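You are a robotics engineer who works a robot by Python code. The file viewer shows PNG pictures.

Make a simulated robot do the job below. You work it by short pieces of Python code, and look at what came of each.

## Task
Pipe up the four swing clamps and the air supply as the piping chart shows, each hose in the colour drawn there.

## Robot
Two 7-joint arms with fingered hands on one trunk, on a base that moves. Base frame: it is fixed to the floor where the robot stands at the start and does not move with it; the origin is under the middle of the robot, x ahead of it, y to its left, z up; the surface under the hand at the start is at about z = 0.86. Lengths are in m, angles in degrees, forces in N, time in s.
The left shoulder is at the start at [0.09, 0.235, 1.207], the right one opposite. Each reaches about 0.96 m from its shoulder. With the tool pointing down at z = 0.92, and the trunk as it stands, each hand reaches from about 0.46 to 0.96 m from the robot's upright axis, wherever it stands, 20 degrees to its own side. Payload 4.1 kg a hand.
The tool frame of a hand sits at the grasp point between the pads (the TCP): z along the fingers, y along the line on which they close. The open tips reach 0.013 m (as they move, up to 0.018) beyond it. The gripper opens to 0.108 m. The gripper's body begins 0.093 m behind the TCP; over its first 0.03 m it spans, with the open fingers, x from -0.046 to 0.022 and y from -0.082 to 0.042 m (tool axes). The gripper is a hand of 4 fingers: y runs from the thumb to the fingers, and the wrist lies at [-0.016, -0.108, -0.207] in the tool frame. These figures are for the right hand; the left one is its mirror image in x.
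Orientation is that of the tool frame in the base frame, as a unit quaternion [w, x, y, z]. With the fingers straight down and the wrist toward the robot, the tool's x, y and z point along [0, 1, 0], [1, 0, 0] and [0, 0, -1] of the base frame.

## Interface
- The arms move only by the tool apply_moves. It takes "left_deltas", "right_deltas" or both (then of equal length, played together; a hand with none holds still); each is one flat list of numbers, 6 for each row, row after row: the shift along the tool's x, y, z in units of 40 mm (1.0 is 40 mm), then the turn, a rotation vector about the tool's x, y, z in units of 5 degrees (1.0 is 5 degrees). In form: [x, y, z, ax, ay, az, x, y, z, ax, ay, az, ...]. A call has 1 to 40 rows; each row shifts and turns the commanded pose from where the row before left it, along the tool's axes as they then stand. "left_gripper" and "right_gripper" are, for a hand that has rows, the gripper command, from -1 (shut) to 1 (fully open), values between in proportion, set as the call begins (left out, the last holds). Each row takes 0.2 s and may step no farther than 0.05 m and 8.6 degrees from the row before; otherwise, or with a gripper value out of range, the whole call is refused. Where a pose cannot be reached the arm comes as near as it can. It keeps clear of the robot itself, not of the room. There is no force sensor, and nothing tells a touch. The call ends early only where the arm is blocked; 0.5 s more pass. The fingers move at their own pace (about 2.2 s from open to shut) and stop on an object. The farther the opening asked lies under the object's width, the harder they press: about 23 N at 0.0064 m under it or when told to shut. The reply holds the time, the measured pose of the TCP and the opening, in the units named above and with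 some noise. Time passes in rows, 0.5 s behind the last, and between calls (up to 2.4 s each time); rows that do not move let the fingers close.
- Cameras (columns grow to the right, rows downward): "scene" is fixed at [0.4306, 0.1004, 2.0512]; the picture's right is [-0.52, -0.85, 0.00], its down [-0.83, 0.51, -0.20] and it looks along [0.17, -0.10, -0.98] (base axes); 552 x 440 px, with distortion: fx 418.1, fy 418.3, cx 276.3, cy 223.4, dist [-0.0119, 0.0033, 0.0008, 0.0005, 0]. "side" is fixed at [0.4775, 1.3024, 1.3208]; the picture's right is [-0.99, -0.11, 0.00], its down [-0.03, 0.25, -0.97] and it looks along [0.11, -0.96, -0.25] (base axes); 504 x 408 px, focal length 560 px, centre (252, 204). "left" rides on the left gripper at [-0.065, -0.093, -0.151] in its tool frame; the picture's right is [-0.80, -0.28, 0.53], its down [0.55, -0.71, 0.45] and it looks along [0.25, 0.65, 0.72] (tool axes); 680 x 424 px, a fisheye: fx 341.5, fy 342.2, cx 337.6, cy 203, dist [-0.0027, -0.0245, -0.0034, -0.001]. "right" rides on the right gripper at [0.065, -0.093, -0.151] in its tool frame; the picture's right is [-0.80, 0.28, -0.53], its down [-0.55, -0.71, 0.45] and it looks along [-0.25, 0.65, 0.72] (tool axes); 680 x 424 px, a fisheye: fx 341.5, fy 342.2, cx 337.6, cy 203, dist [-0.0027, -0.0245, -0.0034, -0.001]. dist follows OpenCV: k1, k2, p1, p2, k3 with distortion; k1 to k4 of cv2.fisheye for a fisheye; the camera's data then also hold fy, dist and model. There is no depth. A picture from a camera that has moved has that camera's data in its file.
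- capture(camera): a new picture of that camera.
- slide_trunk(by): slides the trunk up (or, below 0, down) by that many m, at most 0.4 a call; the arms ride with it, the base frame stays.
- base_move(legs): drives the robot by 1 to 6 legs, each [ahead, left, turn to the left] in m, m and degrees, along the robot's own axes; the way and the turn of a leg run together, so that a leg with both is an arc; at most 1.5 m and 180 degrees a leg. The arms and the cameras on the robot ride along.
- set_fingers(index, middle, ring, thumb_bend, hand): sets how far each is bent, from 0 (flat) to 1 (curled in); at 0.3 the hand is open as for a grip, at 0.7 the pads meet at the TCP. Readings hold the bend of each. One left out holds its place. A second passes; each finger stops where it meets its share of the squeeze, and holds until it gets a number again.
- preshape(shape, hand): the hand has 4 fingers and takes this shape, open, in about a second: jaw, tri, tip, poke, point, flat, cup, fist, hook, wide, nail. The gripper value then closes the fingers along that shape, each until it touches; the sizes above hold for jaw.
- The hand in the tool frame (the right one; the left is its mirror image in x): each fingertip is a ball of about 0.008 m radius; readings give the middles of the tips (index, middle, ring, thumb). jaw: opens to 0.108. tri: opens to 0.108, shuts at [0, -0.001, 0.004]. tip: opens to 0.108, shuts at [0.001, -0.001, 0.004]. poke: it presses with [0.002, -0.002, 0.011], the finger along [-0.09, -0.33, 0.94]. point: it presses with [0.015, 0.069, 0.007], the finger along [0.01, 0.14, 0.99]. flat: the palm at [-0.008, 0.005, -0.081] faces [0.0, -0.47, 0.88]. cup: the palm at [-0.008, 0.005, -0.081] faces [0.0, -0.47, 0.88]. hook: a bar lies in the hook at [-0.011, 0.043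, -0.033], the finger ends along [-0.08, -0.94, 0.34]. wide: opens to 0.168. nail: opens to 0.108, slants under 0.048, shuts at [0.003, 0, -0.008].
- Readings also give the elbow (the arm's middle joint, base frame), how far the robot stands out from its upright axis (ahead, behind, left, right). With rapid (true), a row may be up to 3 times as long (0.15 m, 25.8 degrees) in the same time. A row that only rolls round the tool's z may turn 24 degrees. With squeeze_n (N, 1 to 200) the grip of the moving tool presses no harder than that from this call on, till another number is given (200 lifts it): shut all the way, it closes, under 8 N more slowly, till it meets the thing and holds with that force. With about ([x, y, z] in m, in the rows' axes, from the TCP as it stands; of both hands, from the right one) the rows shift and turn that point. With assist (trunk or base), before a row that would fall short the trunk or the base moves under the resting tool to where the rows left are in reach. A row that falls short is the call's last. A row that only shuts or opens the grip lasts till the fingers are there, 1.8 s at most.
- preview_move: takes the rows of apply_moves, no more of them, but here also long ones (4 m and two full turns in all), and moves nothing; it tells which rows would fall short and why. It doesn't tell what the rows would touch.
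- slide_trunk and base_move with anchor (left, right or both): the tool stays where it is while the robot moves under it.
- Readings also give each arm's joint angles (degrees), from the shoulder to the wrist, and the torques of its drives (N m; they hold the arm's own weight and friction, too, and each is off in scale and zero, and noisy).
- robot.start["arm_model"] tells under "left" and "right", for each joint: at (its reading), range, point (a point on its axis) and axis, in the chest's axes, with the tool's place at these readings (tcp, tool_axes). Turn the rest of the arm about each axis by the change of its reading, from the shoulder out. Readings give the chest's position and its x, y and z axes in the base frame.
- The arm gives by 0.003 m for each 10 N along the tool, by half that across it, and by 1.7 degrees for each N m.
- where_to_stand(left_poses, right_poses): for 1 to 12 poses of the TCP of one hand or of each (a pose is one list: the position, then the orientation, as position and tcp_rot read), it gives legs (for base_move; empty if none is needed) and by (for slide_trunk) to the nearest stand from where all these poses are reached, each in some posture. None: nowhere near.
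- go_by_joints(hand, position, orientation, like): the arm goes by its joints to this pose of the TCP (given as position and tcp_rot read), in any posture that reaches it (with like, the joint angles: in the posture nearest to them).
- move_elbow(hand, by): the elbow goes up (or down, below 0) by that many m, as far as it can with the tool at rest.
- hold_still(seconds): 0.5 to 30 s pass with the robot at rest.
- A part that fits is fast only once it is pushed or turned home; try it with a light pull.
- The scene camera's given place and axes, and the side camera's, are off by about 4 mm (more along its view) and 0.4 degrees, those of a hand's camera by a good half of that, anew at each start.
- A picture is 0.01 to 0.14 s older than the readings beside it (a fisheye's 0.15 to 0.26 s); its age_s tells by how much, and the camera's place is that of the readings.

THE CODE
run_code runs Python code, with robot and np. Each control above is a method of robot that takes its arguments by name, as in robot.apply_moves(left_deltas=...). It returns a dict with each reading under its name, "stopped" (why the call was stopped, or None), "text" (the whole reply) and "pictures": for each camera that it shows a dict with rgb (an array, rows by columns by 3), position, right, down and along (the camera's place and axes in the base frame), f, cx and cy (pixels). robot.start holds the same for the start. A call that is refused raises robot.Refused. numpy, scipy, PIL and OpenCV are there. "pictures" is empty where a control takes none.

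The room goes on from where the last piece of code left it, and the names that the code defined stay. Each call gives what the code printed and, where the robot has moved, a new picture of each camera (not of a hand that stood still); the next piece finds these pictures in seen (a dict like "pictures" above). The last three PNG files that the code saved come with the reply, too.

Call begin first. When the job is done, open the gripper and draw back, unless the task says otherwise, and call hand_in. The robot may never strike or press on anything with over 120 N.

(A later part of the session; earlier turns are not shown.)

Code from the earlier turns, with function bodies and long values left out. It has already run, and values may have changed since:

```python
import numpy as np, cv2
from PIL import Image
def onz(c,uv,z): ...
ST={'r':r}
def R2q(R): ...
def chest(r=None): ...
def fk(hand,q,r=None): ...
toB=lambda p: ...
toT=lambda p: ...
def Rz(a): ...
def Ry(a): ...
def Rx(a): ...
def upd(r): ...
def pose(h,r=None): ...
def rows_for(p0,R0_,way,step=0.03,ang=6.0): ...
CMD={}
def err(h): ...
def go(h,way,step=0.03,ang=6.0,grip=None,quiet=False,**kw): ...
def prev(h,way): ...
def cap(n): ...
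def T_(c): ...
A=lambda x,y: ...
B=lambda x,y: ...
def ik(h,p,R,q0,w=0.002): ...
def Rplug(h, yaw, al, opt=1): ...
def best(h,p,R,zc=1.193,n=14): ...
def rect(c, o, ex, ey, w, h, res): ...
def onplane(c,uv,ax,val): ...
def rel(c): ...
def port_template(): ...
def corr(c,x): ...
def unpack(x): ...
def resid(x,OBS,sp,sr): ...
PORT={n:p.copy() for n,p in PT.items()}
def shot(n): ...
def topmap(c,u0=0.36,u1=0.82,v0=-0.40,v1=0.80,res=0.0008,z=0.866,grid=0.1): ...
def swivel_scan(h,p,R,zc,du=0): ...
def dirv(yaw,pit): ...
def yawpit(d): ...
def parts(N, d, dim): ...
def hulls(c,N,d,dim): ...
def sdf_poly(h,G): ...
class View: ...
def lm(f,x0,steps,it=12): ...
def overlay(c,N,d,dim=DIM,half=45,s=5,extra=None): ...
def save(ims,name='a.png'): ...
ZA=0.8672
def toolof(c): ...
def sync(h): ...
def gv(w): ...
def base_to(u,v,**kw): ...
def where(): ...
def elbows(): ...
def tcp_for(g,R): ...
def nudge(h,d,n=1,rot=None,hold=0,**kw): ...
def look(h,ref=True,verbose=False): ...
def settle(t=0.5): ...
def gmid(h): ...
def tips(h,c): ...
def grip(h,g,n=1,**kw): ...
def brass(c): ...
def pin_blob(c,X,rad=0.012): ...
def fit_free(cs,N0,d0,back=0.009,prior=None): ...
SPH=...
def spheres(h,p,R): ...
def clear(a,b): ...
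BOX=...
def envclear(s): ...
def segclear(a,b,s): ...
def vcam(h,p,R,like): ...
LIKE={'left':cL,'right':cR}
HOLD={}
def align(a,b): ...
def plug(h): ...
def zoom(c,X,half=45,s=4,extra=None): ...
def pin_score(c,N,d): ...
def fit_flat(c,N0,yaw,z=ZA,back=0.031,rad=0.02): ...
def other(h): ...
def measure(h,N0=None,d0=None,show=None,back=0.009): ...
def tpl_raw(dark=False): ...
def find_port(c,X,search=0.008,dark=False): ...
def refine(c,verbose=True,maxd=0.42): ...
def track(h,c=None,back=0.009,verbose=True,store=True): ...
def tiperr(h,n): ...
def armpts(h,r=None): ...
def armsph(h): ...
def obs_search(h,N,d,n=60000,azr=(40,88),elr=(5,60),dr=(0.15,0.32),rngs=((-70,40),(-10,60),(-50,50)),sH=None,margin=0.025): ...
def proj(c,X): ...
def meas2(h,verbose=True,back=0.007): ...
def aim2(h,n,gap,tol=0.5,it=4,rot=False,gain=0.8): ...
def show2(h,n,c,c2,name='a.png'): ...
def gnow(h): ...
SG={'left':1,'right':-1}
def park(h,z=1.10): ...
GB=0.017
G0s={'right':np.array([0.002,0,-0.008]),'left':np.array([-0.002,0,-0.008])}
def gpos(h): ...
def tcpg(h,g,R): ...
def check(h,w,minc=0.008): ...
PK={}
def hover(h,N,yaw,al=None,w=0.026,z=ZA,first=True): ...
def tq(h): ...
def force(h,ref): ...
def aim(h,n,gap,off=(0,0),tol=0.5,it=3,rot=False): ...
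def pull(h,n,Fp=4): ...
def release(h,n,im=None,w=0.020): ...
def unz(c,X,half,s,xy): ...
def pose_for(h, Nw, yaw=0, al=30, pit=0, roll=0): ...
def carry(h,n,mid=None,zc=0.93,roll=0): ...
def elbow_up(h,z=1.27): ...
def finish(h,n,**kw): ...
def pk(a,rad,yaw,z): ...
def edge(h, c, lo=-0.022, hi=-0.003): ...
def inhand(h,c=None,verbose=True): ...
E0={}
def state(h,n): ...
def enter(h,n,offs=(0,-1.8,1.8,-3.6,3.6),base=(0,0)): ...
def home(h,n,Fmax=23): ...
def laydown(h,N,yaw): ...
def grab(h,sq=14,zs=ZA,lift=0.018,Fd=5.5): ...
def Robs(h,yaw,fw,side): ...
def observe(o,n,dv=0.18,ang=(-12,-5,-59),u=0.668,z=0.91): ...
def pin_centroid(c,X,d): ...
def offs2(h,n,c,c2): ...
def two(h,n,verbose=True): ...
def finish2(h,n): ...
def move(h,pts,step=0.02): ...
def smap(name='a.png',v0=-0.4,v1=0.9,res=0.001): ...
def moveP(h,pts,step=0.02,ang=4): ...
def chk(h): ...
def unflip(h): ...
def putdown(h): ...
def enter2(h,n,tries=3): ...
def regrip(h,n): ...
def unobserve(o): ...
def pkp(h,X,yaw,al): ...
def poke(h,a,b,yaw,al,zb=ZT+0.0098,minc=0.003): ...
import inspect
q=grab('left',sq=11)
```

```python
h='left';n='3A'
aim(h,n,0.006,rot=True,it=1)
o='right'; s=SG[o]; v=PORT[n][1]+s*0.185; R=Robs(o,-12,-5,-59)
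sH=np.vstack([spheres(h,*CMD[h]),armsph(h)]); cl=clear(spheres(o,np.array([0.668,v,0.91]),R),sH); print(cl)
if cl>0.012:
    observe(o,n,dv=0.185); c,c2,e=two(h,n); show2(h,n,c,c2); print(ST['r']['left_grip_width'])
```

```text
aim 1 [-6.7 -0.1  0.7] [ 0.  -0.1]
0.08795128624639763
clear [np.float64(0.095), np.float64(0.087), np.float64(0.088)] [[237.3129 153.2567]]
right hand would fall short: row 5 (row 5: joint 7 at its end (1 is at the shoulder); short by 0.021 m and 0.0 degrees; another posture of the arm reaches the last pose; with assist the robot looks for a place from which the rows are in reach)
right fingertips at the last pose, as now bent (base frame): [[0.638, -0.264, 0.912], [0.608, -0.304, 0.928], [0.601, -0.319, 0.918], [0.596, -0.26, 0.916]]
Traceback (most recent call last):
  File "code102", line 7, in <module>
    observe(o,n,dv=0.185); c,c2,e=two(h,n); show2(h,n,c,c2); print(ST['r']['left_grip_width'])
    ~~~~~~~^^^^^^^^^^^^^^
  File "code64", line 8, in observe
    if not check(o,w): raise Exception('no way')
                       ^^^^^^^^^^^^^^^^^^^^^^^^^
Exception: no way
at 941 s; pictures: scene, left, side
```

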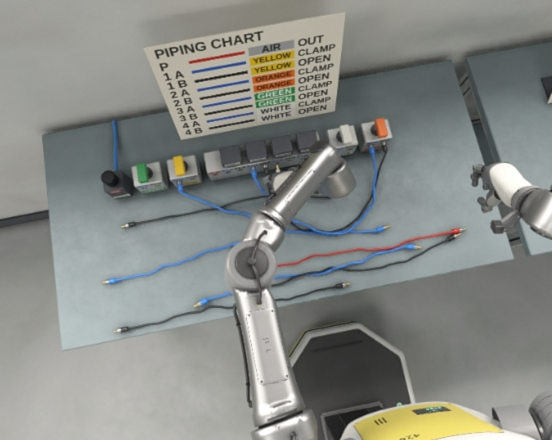

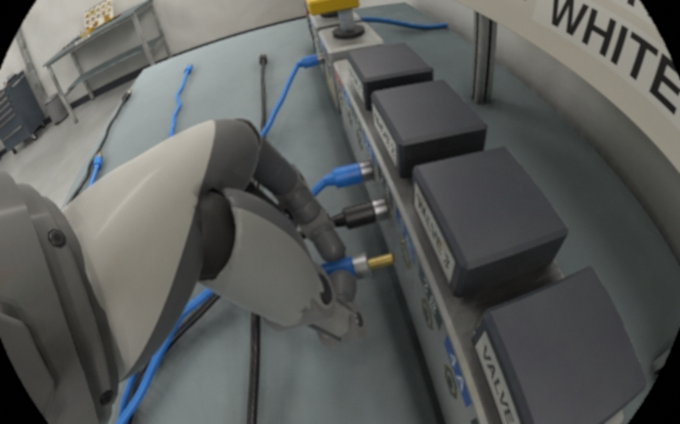

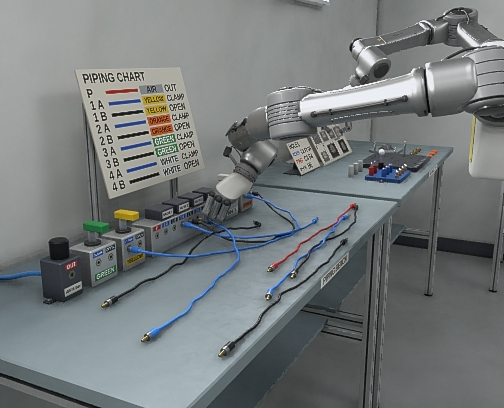

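```python
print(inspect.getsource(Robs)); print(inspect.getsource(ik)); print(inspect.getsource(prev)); print(LIKE); print(ST['r']['right_joint angles'], [j['range'] for j in robot.start['arm_model']['right']['joints']] if 'joints' in robot.start['arm_model']['right'] else robot.start['arm_model']['right'])
o='right'; s=-1; look(o,False)
for ang in [(-12,-5,-59),(-5,-5,-59),(0,-5,-55),(8,-5,-55),(-12,5,-55),(0,5,-50)]:
    v=PORT[n][1]+s*0.185; R=Robs(o,*ang); u=0.668; z=0.91
    w=[([0.64,v+s*0.10,1.0],Robs(o,*(np.array(ang)*0.5))),([u-0.01,v+s*0.04,z+0.035],R),([u,v,z],R)]
    print(ang,prev(o,w)[:130].replace('\n',' '),proj(vcam(o,*w[-1],LIKE[o]),PORT[n]),vcam(o,*w[-1],LIKE[o])['position'].round(3))
```

```text
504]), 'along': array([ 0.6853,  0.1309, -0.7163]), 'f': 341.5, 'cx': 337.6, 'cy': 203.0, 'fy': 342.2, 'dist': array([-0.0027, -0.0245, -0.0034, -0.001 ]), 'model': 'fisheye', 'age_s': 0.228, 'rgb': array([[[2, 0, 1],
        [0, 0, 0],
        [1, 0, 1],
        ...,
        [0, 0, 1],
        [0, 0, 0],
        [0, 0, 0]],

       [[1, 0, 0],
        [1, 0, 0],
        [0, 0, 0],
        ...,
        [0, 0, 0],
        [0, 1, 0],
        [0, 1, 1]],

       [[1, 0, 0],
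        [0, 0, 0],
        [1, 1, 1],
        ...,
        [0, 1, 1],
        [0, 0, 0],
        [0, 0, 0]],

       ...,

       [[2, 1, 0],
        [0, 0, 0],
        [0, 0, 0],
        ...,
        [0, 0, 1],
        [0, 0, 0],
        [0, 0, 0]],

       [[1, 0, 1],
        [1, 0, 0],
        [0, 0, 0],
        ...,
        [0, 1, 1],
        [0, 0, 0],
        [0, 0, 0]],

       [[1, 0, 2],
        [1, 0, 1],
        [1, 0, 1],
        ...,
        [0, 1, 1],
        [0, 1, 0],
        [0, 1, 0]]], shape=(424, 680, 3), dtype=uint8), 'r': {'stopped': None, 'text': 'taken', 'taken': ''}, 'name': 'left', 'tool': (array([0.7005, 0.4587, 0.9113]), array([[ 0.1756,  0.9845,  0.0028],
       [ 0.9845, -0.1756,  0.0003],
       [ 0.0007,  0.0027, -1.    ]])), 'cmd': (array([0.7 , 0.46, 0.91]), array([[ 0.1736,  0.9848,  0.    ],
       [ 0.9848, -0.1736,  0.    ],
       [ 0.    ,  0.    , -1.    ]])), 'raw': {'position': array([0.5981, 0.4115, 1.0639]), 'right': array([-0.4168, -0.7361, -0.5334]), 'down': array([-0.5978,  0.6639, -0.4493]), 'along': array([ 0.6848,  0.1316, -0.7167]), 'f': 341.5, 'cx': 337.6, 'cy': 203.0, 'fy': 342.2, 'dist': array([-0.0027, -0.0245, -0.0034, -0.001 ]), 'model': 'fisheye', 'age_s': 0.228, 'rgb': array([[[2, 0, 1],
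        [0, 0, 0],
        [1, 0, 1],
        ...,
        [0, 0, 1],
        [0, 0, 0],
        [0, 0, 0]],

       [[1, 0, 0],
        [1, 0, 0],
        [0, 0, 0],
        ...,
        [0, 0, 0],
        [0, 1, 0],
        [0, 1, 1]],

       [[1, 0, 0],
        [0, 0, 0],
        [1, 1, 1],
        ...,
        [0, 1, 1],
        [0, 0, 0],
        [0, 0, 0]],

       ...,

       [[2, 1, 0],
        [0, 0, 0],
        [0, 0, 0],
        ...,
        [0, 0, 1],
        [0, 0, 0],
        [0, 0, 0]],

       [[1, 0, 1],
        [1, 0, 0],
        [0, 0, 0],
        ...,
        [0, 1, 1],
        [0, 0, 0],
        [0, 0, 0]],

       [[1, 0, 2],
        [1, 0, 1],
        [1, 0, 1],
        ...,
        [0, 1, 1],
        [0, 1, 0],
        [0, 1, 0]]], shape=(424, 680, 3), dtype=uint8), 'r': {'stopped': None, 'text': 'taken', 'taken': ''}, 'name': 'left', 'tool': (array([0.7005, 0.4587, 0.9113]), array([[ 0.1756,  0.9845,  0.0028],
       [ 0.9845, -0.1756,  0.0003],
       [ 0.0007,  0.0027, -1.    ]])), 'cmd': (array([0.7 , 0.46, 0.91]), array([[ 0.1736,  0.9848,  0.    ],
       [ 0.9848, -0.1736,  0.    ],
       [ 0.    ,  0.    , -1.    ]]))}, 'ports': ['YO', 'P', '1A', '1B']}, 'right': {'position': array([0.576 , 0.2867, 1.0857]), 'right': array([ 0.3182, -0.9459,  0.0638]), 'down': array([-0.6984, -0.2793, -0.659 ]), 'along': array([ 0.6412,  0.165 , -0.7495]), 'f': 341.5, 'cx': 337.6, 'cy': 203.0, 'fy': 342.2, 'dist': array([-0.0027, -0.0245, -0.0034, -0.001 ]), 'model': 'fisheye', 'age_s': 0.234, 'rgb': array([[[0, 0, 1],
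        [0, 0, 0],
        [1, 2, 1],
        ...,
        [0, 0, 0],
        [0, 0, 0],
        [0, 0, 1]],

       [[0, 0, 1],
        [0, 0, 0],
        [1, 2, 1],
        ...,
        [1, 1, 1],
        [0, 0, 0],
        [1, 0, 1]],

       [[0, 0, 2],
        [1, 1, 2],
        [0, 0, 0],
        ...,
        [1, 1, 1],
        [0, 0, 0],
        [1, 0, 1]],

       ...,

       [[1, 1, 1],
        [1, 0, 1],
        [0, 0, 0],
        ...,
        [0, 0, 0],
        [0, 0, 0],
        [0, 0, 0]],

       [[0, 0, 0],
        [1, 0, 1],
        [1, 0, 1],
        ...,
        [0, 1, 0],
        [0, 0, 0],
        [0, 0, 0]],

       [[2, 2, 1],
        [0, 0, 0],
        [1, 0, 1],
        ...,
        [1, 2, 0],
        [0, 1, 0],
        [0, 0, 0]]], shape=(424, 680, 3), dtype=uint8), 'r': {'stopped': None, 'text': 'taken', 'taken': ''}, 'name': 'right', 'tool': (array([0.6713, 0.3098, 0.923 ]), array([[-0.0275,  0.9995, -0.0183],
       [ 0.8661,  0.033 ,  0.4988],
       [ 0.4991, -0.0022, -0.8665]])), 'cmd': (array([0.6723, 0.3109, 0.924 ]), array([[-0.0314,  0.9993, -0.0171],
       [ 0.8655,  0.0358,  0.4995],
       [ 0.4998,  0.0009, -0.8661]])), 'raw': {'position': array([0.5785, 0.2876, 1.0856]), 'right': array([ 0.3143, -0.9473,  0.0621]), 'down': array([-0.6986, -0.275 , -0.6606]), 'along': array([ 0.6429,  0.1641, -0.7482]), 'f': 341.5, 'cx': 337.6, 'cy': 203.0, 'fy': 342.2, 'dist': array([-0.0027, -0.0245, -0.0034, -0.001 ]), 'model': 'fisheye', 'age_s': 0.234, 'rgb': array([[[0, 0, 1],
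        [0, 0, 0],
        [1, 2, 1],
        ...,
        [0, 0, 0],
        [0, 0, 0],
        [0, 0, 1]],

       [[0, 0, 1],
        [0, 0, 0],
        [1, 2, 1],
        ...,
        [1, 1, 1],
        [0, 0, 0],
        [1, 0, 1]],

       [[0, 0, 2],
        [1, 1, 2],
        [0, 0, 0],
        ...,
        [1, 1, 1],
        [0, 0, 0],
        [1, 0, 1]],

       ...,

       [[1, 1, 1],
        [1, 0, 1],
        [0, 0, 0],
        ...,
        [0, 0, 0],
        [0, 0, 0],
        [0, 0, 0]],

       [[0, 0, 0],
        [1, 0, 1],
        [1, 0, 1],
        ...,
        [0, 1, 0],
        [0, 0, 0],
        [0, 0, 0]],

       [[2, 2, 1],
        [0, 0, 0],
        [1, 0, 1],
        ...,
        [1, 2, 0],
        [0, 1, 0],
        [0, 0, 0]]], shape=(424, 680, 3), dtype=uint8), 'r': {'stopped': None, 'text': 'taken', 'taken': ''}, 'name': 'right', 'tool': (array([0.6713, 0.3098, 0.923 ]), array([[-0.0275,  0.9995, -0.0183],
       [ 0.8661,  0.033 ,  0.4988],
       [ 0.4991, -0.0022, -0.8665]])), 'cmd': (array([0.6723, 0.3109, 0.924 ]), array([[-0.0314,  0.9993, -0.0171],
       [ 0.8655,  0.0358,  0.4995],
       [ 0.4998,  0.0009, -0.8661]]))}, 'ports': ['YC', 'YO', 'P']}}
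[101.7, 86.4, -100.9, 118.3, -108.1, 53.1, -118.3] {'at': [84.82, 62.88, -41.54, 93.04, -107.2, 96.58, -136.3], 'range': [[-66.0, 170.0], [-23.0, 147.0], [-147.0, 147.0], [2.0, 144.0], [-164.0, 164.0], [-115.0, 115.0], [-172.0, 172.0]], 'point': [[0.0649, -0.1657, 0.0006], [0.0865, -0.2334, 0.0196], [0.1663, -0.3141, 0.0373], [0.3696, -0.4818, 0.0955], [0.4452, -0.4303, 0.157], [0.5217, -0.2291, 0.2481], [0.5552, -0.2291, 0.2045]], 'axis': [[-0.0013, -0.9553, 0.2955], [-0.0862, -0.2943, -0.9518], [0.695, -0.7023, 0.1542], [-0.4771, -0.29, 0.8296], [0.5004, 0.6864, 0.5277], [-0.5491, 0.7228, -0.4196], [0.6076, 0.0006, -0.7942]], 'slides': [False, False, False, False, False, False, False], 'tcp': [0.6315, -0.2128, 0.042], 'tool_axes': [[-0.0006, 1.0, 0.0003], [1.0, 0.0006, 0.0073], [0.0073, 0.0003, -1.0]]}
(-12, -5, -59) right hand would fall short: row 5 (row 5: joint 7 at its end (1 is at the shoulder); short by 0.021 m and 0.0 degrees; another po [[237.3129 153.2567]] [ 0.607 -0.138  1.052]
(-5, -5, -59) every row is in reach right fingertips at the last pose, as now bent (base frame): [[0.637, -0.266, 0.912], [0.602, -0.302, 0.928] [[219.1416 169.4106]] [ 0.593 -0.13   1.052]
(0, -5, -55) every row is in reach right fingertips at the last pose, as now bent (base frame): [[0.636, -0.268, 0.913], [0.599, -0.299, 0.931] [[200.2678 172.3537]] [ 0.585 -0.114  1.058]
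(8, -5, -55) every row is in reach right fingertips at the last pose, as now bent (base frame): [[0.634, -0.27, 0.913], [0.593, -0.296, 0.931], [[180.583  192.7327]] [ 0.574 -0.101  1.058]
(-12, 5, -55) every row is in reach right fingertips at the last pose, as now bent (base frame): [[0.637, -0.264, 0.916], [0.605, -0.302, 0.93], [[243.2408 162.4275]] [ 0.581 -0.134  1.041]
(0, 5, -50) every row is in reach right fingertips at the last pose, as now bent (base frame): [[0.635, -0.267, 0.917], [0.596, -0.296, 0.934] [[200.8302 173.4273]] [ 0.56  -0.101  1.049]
at 941 s; pictures: scene, side
```

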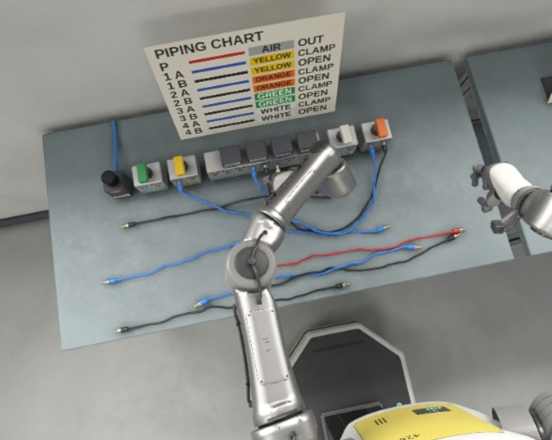

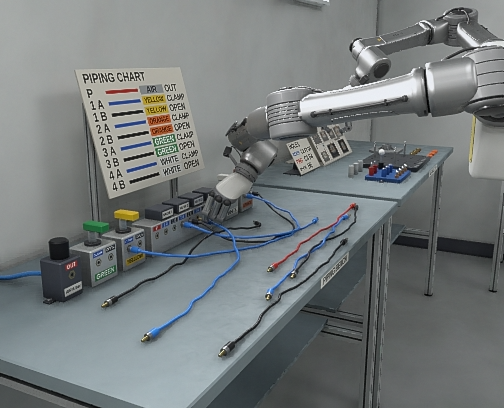

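```python
observe('right',n,dv=0.175,ang=(-6,-5,-59)); c,c2,e=two(h,n); show2(h,n,c,c2); print(ST['r']['left_grip_width'],c['position'],c2['position'])
```

```text
clear [np.float64(0.087), np.float64(0.081), np.float64(0.074)] [[227.4475 166.1407]]
[ 0.319 -0.403  1.064] [42.6, 39.1, -55.9, 70.9, -65.0, 24.1, -169.0]
  own [-6.5  0.3  0.1] two [ 6.1 -8.9] px [ 0.55 -5.06] 0.27
0.0064 [0.7363 0.061  1.0624] [ 0.5945 -0.1198  1.0515]
at 945 s; pictures: scene, right, side, a.png
```

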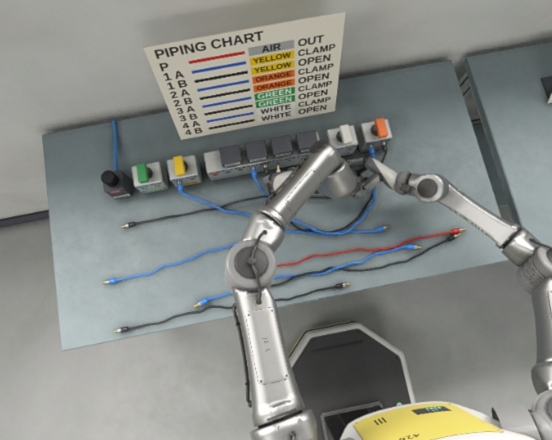

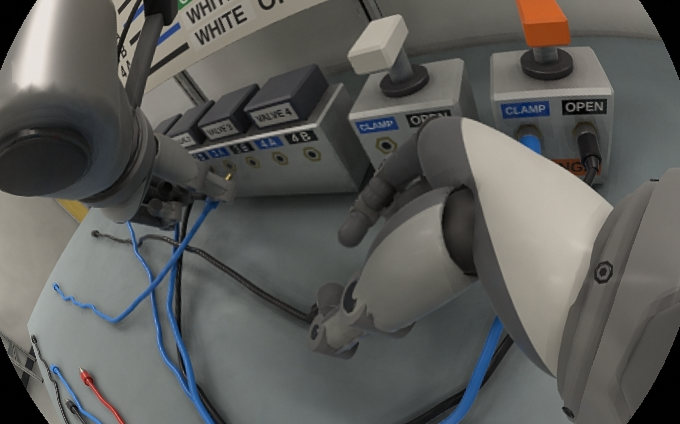

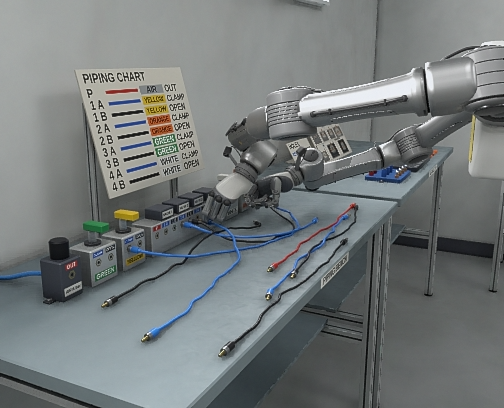

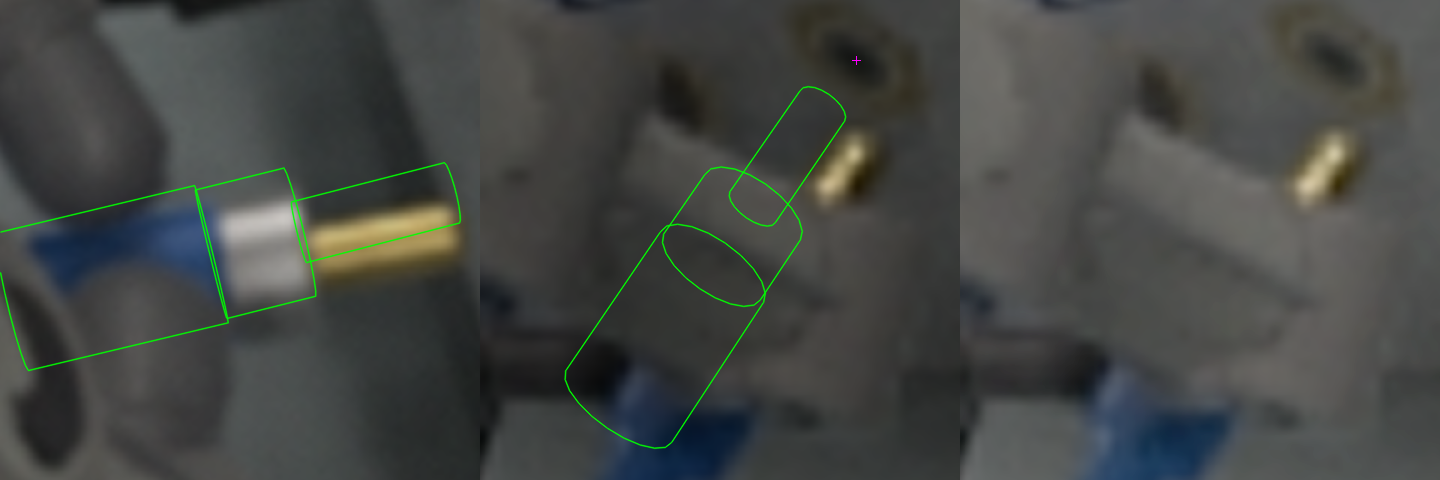

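```python
def fix2(h,n):
    c=look(h); c,q=inhand(h,c); c2=look(other(h))
    for k in range(2):
        o,b,qq=offs2(h,n,c,c2); N,d=plug(h); X=N+d*0.007; Xn=np.r_[X[0],PORT[n][1:]+o/1000]
        ray=X-c['position']; ray/=np.linalg.norm(ray); sh=ray*((Xn-X)@ray)
        HOLD[h]=(HOLD[h][0]+CMD[h][1].T@sh,HOLD[h][1])
        print(' fix2 along ray mm',round(float(sh@ray)*1000,1),'two',o.round(1),'q',round(q,2),qq)
    E0[h]=edge(h,c,-0.012,-0.004)[0]; return c,c2,q
grip(h,-1,1,squeeze_n=8)
c,c2,q=fix2(h,n); show2(h,n,c,c2,'a.png'); print(tiperr(h,n).round(1),np.round(yawpit(plug(h)[1]),1))
if q>0.4:
    e=tiperr(h,n)-[-4,0,0]; nudge(h,-e/1000,n=2); settle()
    c,c2,q=fix2(h,n); show2(h,n,c,c2,'b.png'); print(tiperr(h,n).round(1),ST['r']['left_grip_width'])
```

```text
inhand ahead,y,up mm [17.4 -3.7 -0.5] yaw,pit [-10.9  -0.9] iou 0.76 w 0.0064 edge [-7.4  1.1]
 fix2 along ray mm 8.1 two [ 1.1 -6.9] q 0.76 0.34
 fix2 along ray mm -0.1 two [ 1.  -6.8] q 0.76 0.19
[-5.6  0.2 -6.9] [-5.4 -0.8]
inhand ahead,y,up mm [17.4 -3.6 -0.5] yaw,pit [-10.4  -0.8] iou 0.74 w 0.0067 edge [-7.6  1.2]
 fix2 along ray mm 6.7 two [1.  0.4] q 0.74 0.28
 fix2 along ray mm -0.0 two [0.9 0.4] q 0.74 0.17
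[-3.4  0.3  0.4] 0.0067
at 948 s; pictures: scene, left, side, a.png, b.png
```

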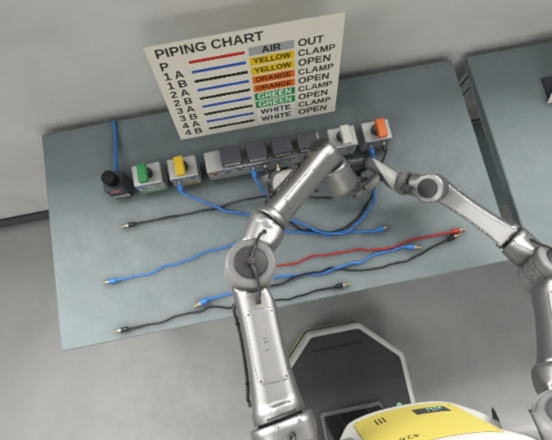

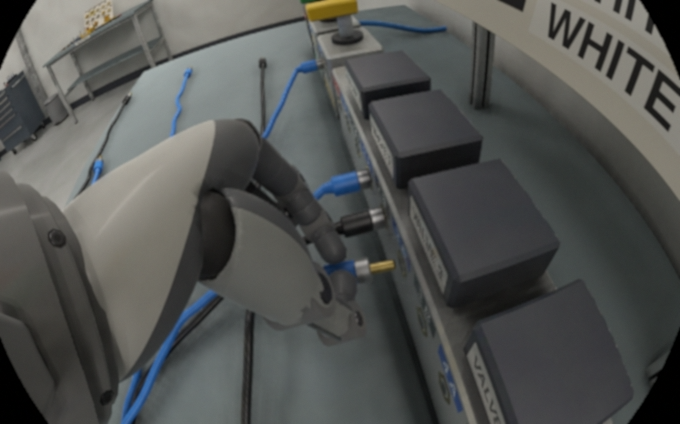

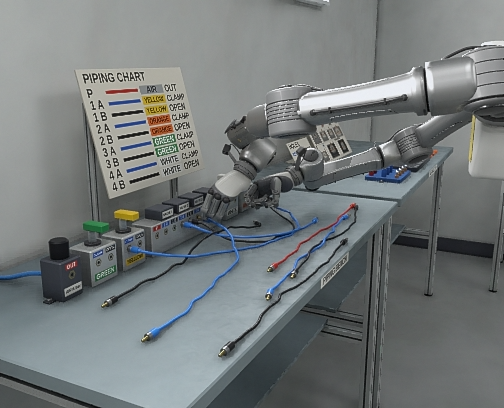

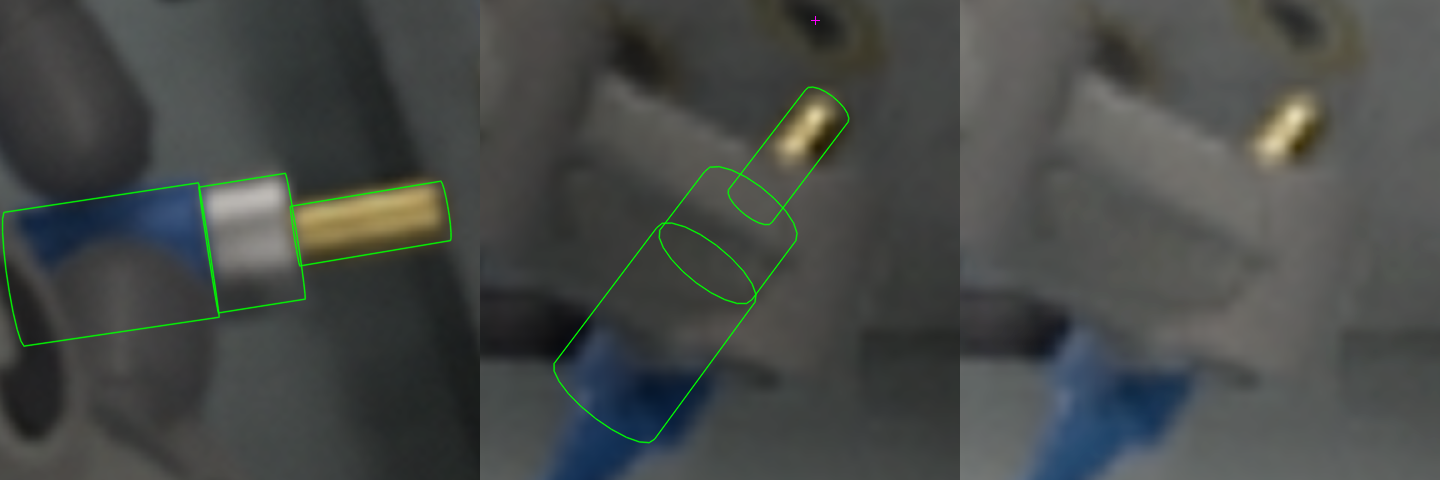

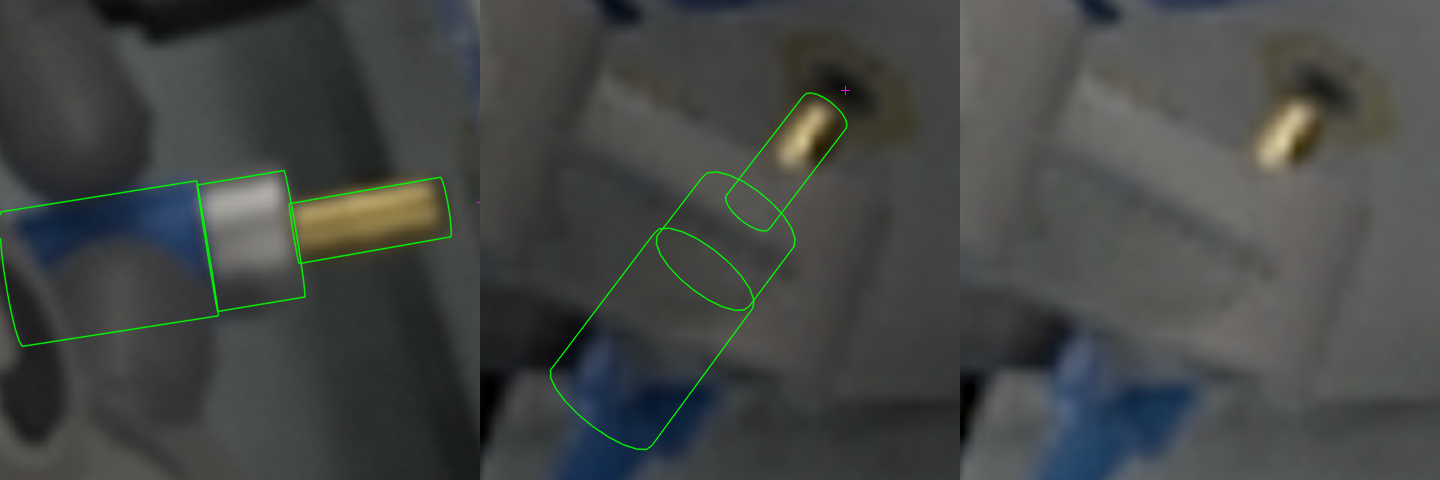

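```python
ok=enter2(h,n,tries=1); print(ok)
if ok: ok=regrip(h,n); print(ok)
```

```text
aimed 4 two [0.1 0.4] own [-1.2 -1.7  2.2] q 0.11
  in [ 0.6 -2.3  1. ] F [ 2.1  0.6 -0.5] slip 0.0 depth 0.6
  in [ 2.9 -1.3  0.6] F [-0.1  0.6 -0.1] slip 9.6 depth -6.7
NO PIN SEEN
False
at 960 s; pictures: scene, left, side, e.png
```

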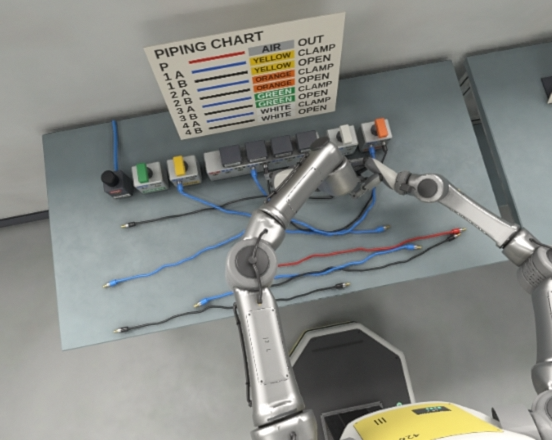

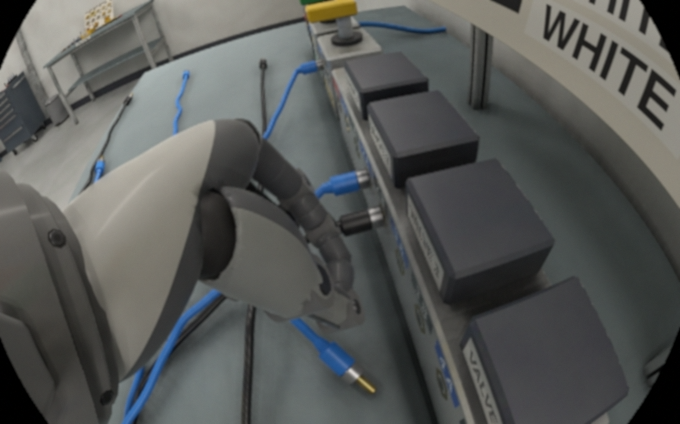

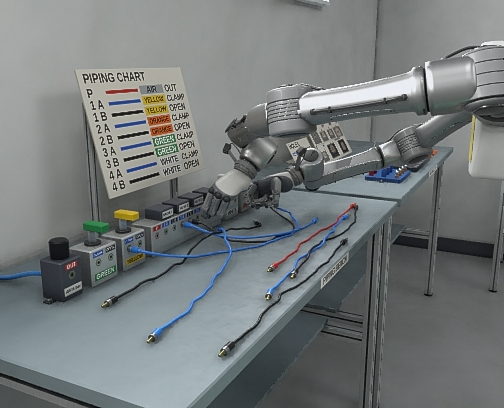

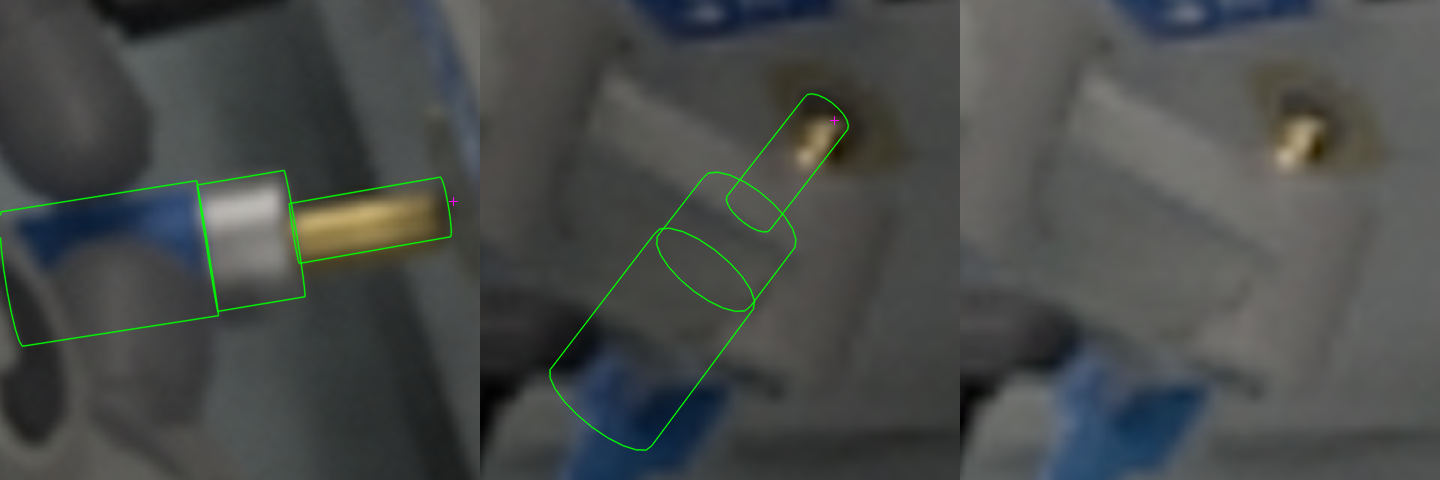

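```python
c=look('left'); P1=onz(c,np.array([[358,378.],[322,342]]),ZA); print(P1)
p,R=CMD['left']; go('left',[(p+[-0.02,0,0.02],R),(p+[-0.04,0,0.05],R)],step=0.012,quiet=True,grip=gv(0.022)); settle()
c=look('left'); d=P1[0]-P1[1]; yaw=np.degrees(np.arctan2(d[1],d[0])); N,yaw,q=fit_flat(c,P1[0],yaw); print(N,yaw,q)
save([overlay(c,N,dirv(yaw,0),half=55,s=4)],'b.png')
Image.fromarray(topmap(c,0.55,0.80,-0.05,0.35,0.0005,grid=0.05)).save('a.png')
for al in (28,20,12):
    R=Rplug('left',yaw,al); g=N-dirv(yaw,0)*GB; S_=spheres('left',tcpg('left',g,R),R); print(al,envclear(S_).round(3),clear(S_,np.vstack([spheres('right',*CMD['right']),armsph('right')])))
```

```text
[[0.7302 0.1111 0.8672]
 [0.7131 0.1397 0.8672]]
[0.7306 0.1112 0.8672] -58.91584539853167 0.5
28 [-0.003 -0.003  0.004  0.012  0.016 -0.001  0.016  0.042  0.018  0.015  0.028  0.038  0.067  0.088  0.102  0.134  0.152] 0.117631412078424
20 [-0.003 -0.002  0.005  0.01   0.011  0.     0.019  0.047  0.022  0.022  0.027  0.032  0.075  0.1    0.115  0.122  0.147] 0.11402412449613158
12 [-0.003 -0.002  0.005  0.007  0.007  0.001  0.021  0.05   0.025  0.029  0.023  0.027  0.068  0.105  0.125  0.103  0.135] 0.10115534082450027
at 963 s; pictures: scene, left, side, b.png, a.png
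```

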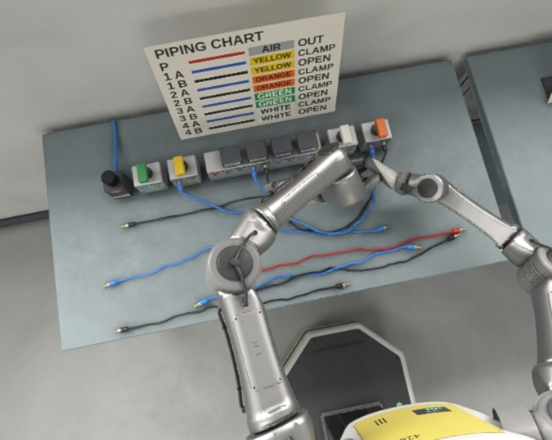

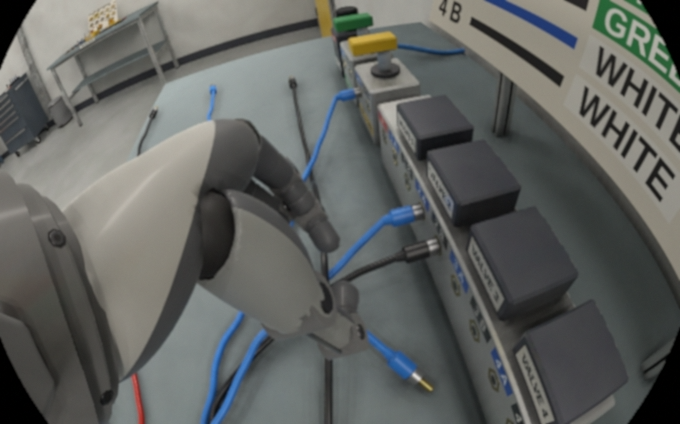

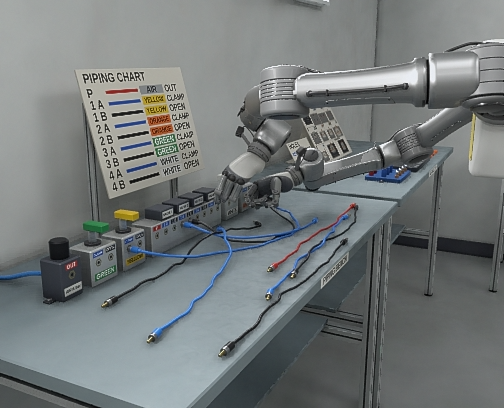

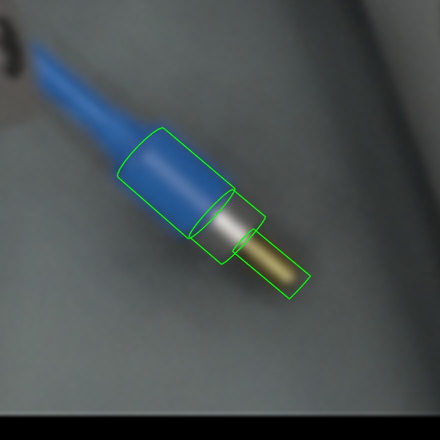

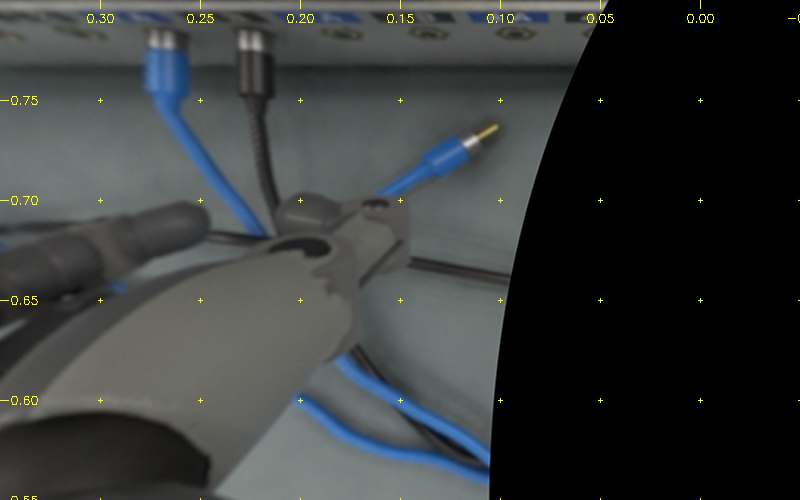

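```python
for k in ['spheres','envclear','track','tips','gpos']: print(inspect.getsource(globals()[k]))
import re
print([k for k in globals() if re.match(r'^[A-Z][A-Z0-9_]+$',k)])
print(np.array(ST['r']['left_fingertips']), ST['r']['left_grip_width'])
```

```text
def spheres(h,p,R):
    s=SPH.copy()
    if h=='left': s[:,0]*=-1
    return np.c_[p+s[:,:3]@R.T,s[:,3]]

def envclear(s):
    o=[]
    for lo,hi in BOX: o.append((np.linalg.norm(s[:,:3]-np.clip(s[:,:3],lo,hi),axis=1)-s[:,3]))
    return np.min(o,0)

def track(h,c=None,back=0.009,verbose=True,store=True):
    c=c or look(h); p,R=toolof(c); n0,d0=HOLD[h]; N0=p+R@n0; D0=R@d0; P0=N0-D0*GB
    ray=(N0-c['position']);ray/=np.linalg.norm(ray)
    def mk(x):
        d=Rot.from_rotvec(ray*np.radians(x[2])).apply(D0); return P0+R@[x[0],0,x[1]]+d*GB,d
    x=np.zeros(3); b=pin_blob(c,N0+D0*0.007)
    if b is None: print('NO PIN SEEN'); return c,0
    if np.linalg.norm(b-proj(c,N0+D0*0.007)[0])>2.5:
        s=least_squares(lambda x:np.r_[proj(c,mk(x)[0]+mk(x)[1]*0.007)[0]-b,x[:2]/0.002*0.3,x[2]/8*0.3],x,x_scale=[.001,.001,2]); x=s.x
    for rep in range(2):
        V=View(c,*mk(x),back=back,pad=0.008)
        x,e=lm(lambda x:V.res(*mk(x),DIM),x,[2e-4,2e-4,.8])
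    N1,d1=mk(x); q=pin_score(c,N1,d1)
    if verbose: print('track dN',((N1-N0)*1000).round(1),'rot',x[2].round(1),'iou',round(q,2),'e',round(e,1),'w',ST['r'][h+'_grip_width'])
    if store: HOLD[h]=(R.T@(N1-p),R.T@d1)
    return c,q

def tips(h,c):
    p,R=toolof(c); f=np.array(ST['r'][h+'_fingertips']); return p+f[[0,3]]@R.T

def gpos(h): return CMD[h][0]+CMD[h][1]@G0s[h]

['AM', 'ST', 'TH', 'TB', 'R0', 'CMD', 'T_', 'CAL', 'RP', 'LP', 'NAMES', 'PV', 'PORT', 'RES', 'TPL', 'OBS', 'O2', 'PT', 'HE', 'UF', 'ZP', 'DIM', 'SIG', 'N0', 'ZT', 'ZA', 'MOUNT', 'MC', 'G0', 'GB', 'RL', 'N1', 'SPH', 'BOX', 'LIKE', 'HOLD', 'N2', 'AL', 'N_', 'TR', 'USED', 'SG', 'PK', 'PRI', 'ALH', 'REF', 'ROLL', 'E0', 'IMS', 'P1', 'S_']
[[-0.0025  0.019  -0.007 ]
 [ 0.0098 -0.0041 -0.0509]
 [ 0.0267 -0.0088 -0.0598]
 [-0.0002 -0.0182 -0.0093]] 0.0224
at 963 s; pictures: none, as the robot has not moved
```

```python
print(SPH); print(BOX)
R=Rplug('left',yaw,28); g=N-dirv(yaw,0)*GB; print(spheres('left',tcpg('left',g,R),R).round(3))
```

```text
[[ 0.002   0.013  -0.008   0.009 ]
 [ 0.     -0.014  -0.009   0.009 ]
 [ 0.002   0.024  -0.02    0.013 ]
 [ 0.005   0.033  -0.045   0.014 ]
 [ 0.006   0.033  -0.075   0.017 ]
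 [-0.003  -0.0376 -0.0146  0.0105]
 [-0.003  -0.04   -0.04    0.016 ]
 [-0.005  -0.045  -0.08    0.025 ]
 [-0.01    0.01   -0.048   0.018 ]
 [-0.03    0.01   -0.058   0.02  ]
 [-0.025   0.028  -0.07    0.02  ]
 [-0.012   0.     -0.1     0.038 ]
 [-0.012  -0.04   -0.13    0.04  ]
 [-0.016  -0.075  -0.165   0.048 ]
 [-0.016  -0.108  -0.207   0.072 ]
 [ 0.065  -0.095  -0.156   0.022 ]
 [ 0.04   -0.095  -0.17    0.015 ]]
[([0.7686, -0.175, 0], [0.85, 0.645, 0.94]), ([0.772, 0.06, 0], [0.85, 0.325, 0.955]), ([0.765, 0.39, 0], [0.85, 0.645, 0.99]), ([0.765, -0.16, 0], [0.85, 0.0, 0.99]), ([0.845, -0.02, 0], [1, 0.415, 1.1]), ([0.875, -0.02, 0], [1, 0.415, 1.31]), ([0.37, -1.5, 0], [1.1, 0.85, 0.8609])]
[[0.733 0.132 0.867 0.009]
 [0.709 0.12  0.867 0.009]
 [0.739 0.143 0.878 0.013]
 [0.742 0.155 0.901 0.014]
 [0.736 0.167 0.928 0.017]
 [0.686 0.113 0.871 0.01 ]
 [0.678 0.122 0.893 0.016]
 [0.663 0.137 0.927 0.025]
 [0.715 0.156 0.897 0.018]
 [0.704 0.175 0.896 0.02 ]
 [0.718 0.186 0.909 0.02 ]
 [0.693 0.173 0.942 0.038]
 [0.652 0.165 0.968 0.04 ]
 [0.611 0.164 0.997 0.048]
 [0.573 0.164 1.034 0.072]
 [0.633 0.089 1.027 0.022]
 [0.618 0.113 1.028 0.015]]
at 963 s; pictures: none, as the robot has not moved
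```

```python
hover('left',N,yaw,al=11,w=0.023)
```

```text
far fit [0.7308 0.1103 0.8672] -63.8 0.39
near fit [0.7309 0.1104 0.8672] -65.7 0.45 elbow [0.435 0.375 1.242] [78.5, 36.4, -92.0, 74.6, -132.5, 57.7, -74.6]
at 968 s; pictures: scene, left, side, a.png
```

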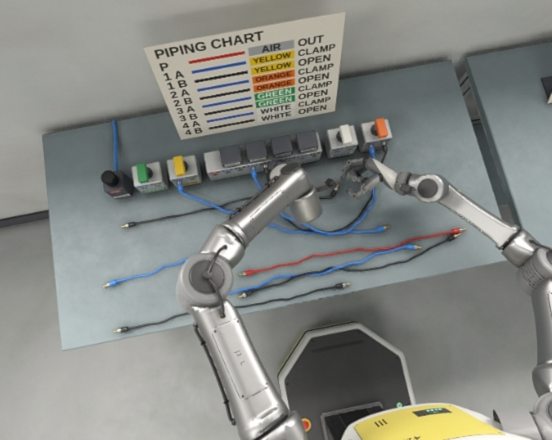

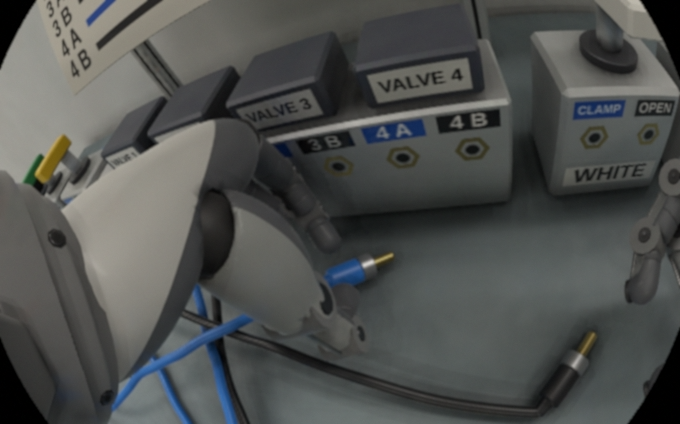

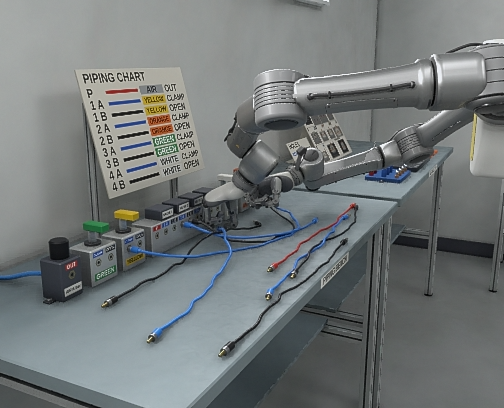

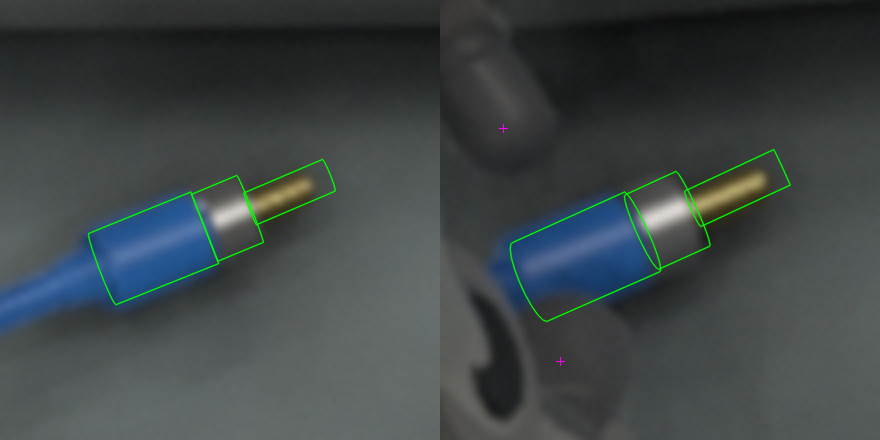

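```python
N,yaw,al=PK['left']; PK['left']=(N-dirv(yaw,0)*0.001,yaw,al)
q=grab('left',sq=8,lift=0.008)
def lat(h):
    c=look(h,False); c,q=track(h,c,verbose=False); p,R=toolof(c); n_,d_=HOLD[h]; m=n_-d_*GB
    cam=R.T@(c['position']-p); ray=m-cam; t=np.cross(ray,d_); t/=np.linalg.norm(t); t*=np.sign(t[1])
    f=np.array(ST['r'][h+'_fingertips']); mid=(f[0]+f[3])/2
    return round(float((m-G0s[h])@t*1000),2),round(float(np.degrees(d_@t)),1),ST['r'][h+'_grip_width'],(mid*1000).round(1),round(q,2),ST['r'].get('time')
print(lat('left'))
for k in range(3): settle(2.5); print(8,lat('left'))
```

```text
down [-3.7 -1.9  1.8] F [10.9 -1.1 -7.7]
shut w 0.0108 [ 3.4  0.1 -1.5]
inhand ahead,y,up mm [20.1  3.4  0.6] yaw,pit [4.4 0.4] iou 0.47 w 0.0 edge [-7.6  1.1]
(3.46, -0.0, 0.0, array([-2.8, -2.6, -7.9]), 0.51, None)
8 (3.78, 0.0, 0.0, array([-3.4, -2.2, -7.4]), 0.5, None)
8 (4.0, 0.0, 0.0, array([-3.4, -2.2, -7.4]), 0.53, None)
8 (4.09, -0.0, 0.0, array([-3.4, -2.2, -7.4]), 0.51, None)
at 986 s; pictures: scene, left, side, b.png
```

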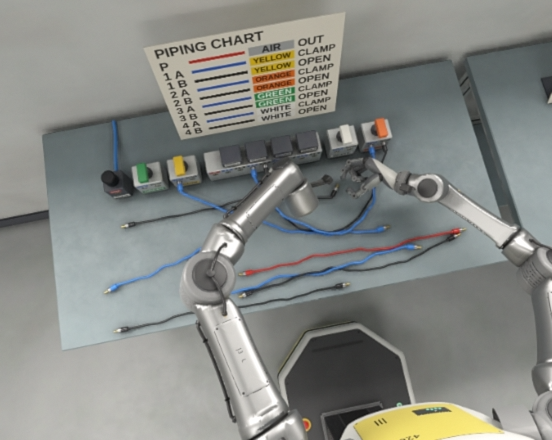

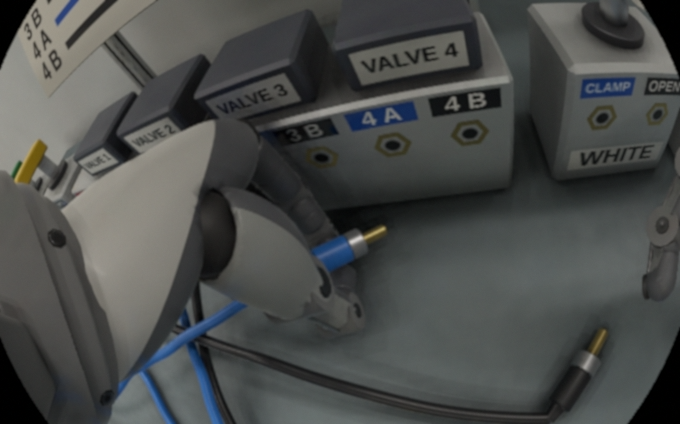

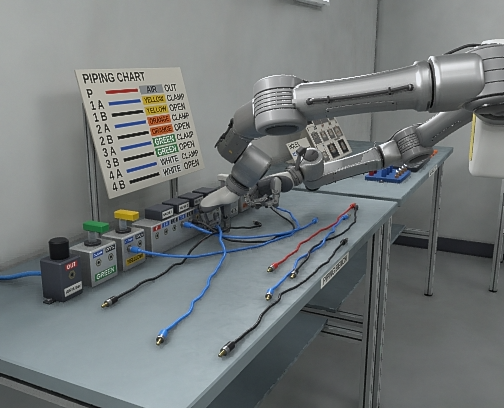

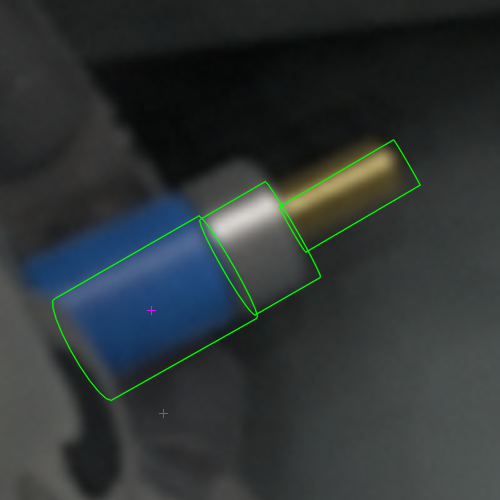

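```python
h='left'; look(h)
w=[]
for g,y,al in [([0.712,0.118,0.874],-52,13),([0.706,0.108,0.873],-25,17),([0.706,0.102,0.872],-8,20),([0.706,0.102,0.8685],-8,20)]:
    R=Rplug(h,y,al); w.append((tcpg(h,g,R),R))
sO=np.vstack([spheres('right',*CMD['right']),armsph('right')]); print([round(clear(spheres(h,*a),sO),3) for a in w],prev(h,w)[:60])
go(h,w,step=0.006,ang=4,quiet=True); settle(); c=look(h); im0=zoom(c,gpos(h),55,4)
grip(h,gv(0.024),2); settle(); c=look(h); im1=zoom(c,gpos(h),55,4)
p,R=CMD[h]; go(h,[(p+[0,0,0.018],R)],step=0.006,quiet=True); settle(); c=look(h); save([im0,im1,zoom(c,gpos(h),55,4)])
```

```text
[np.float64(0.098), np.float64(0.069), np.float64(0.037), np.float64(0.037)] every row is in reach
left fingertips at the last pose, as n
at 996 s; pictures: scene, left, side, a.png
```

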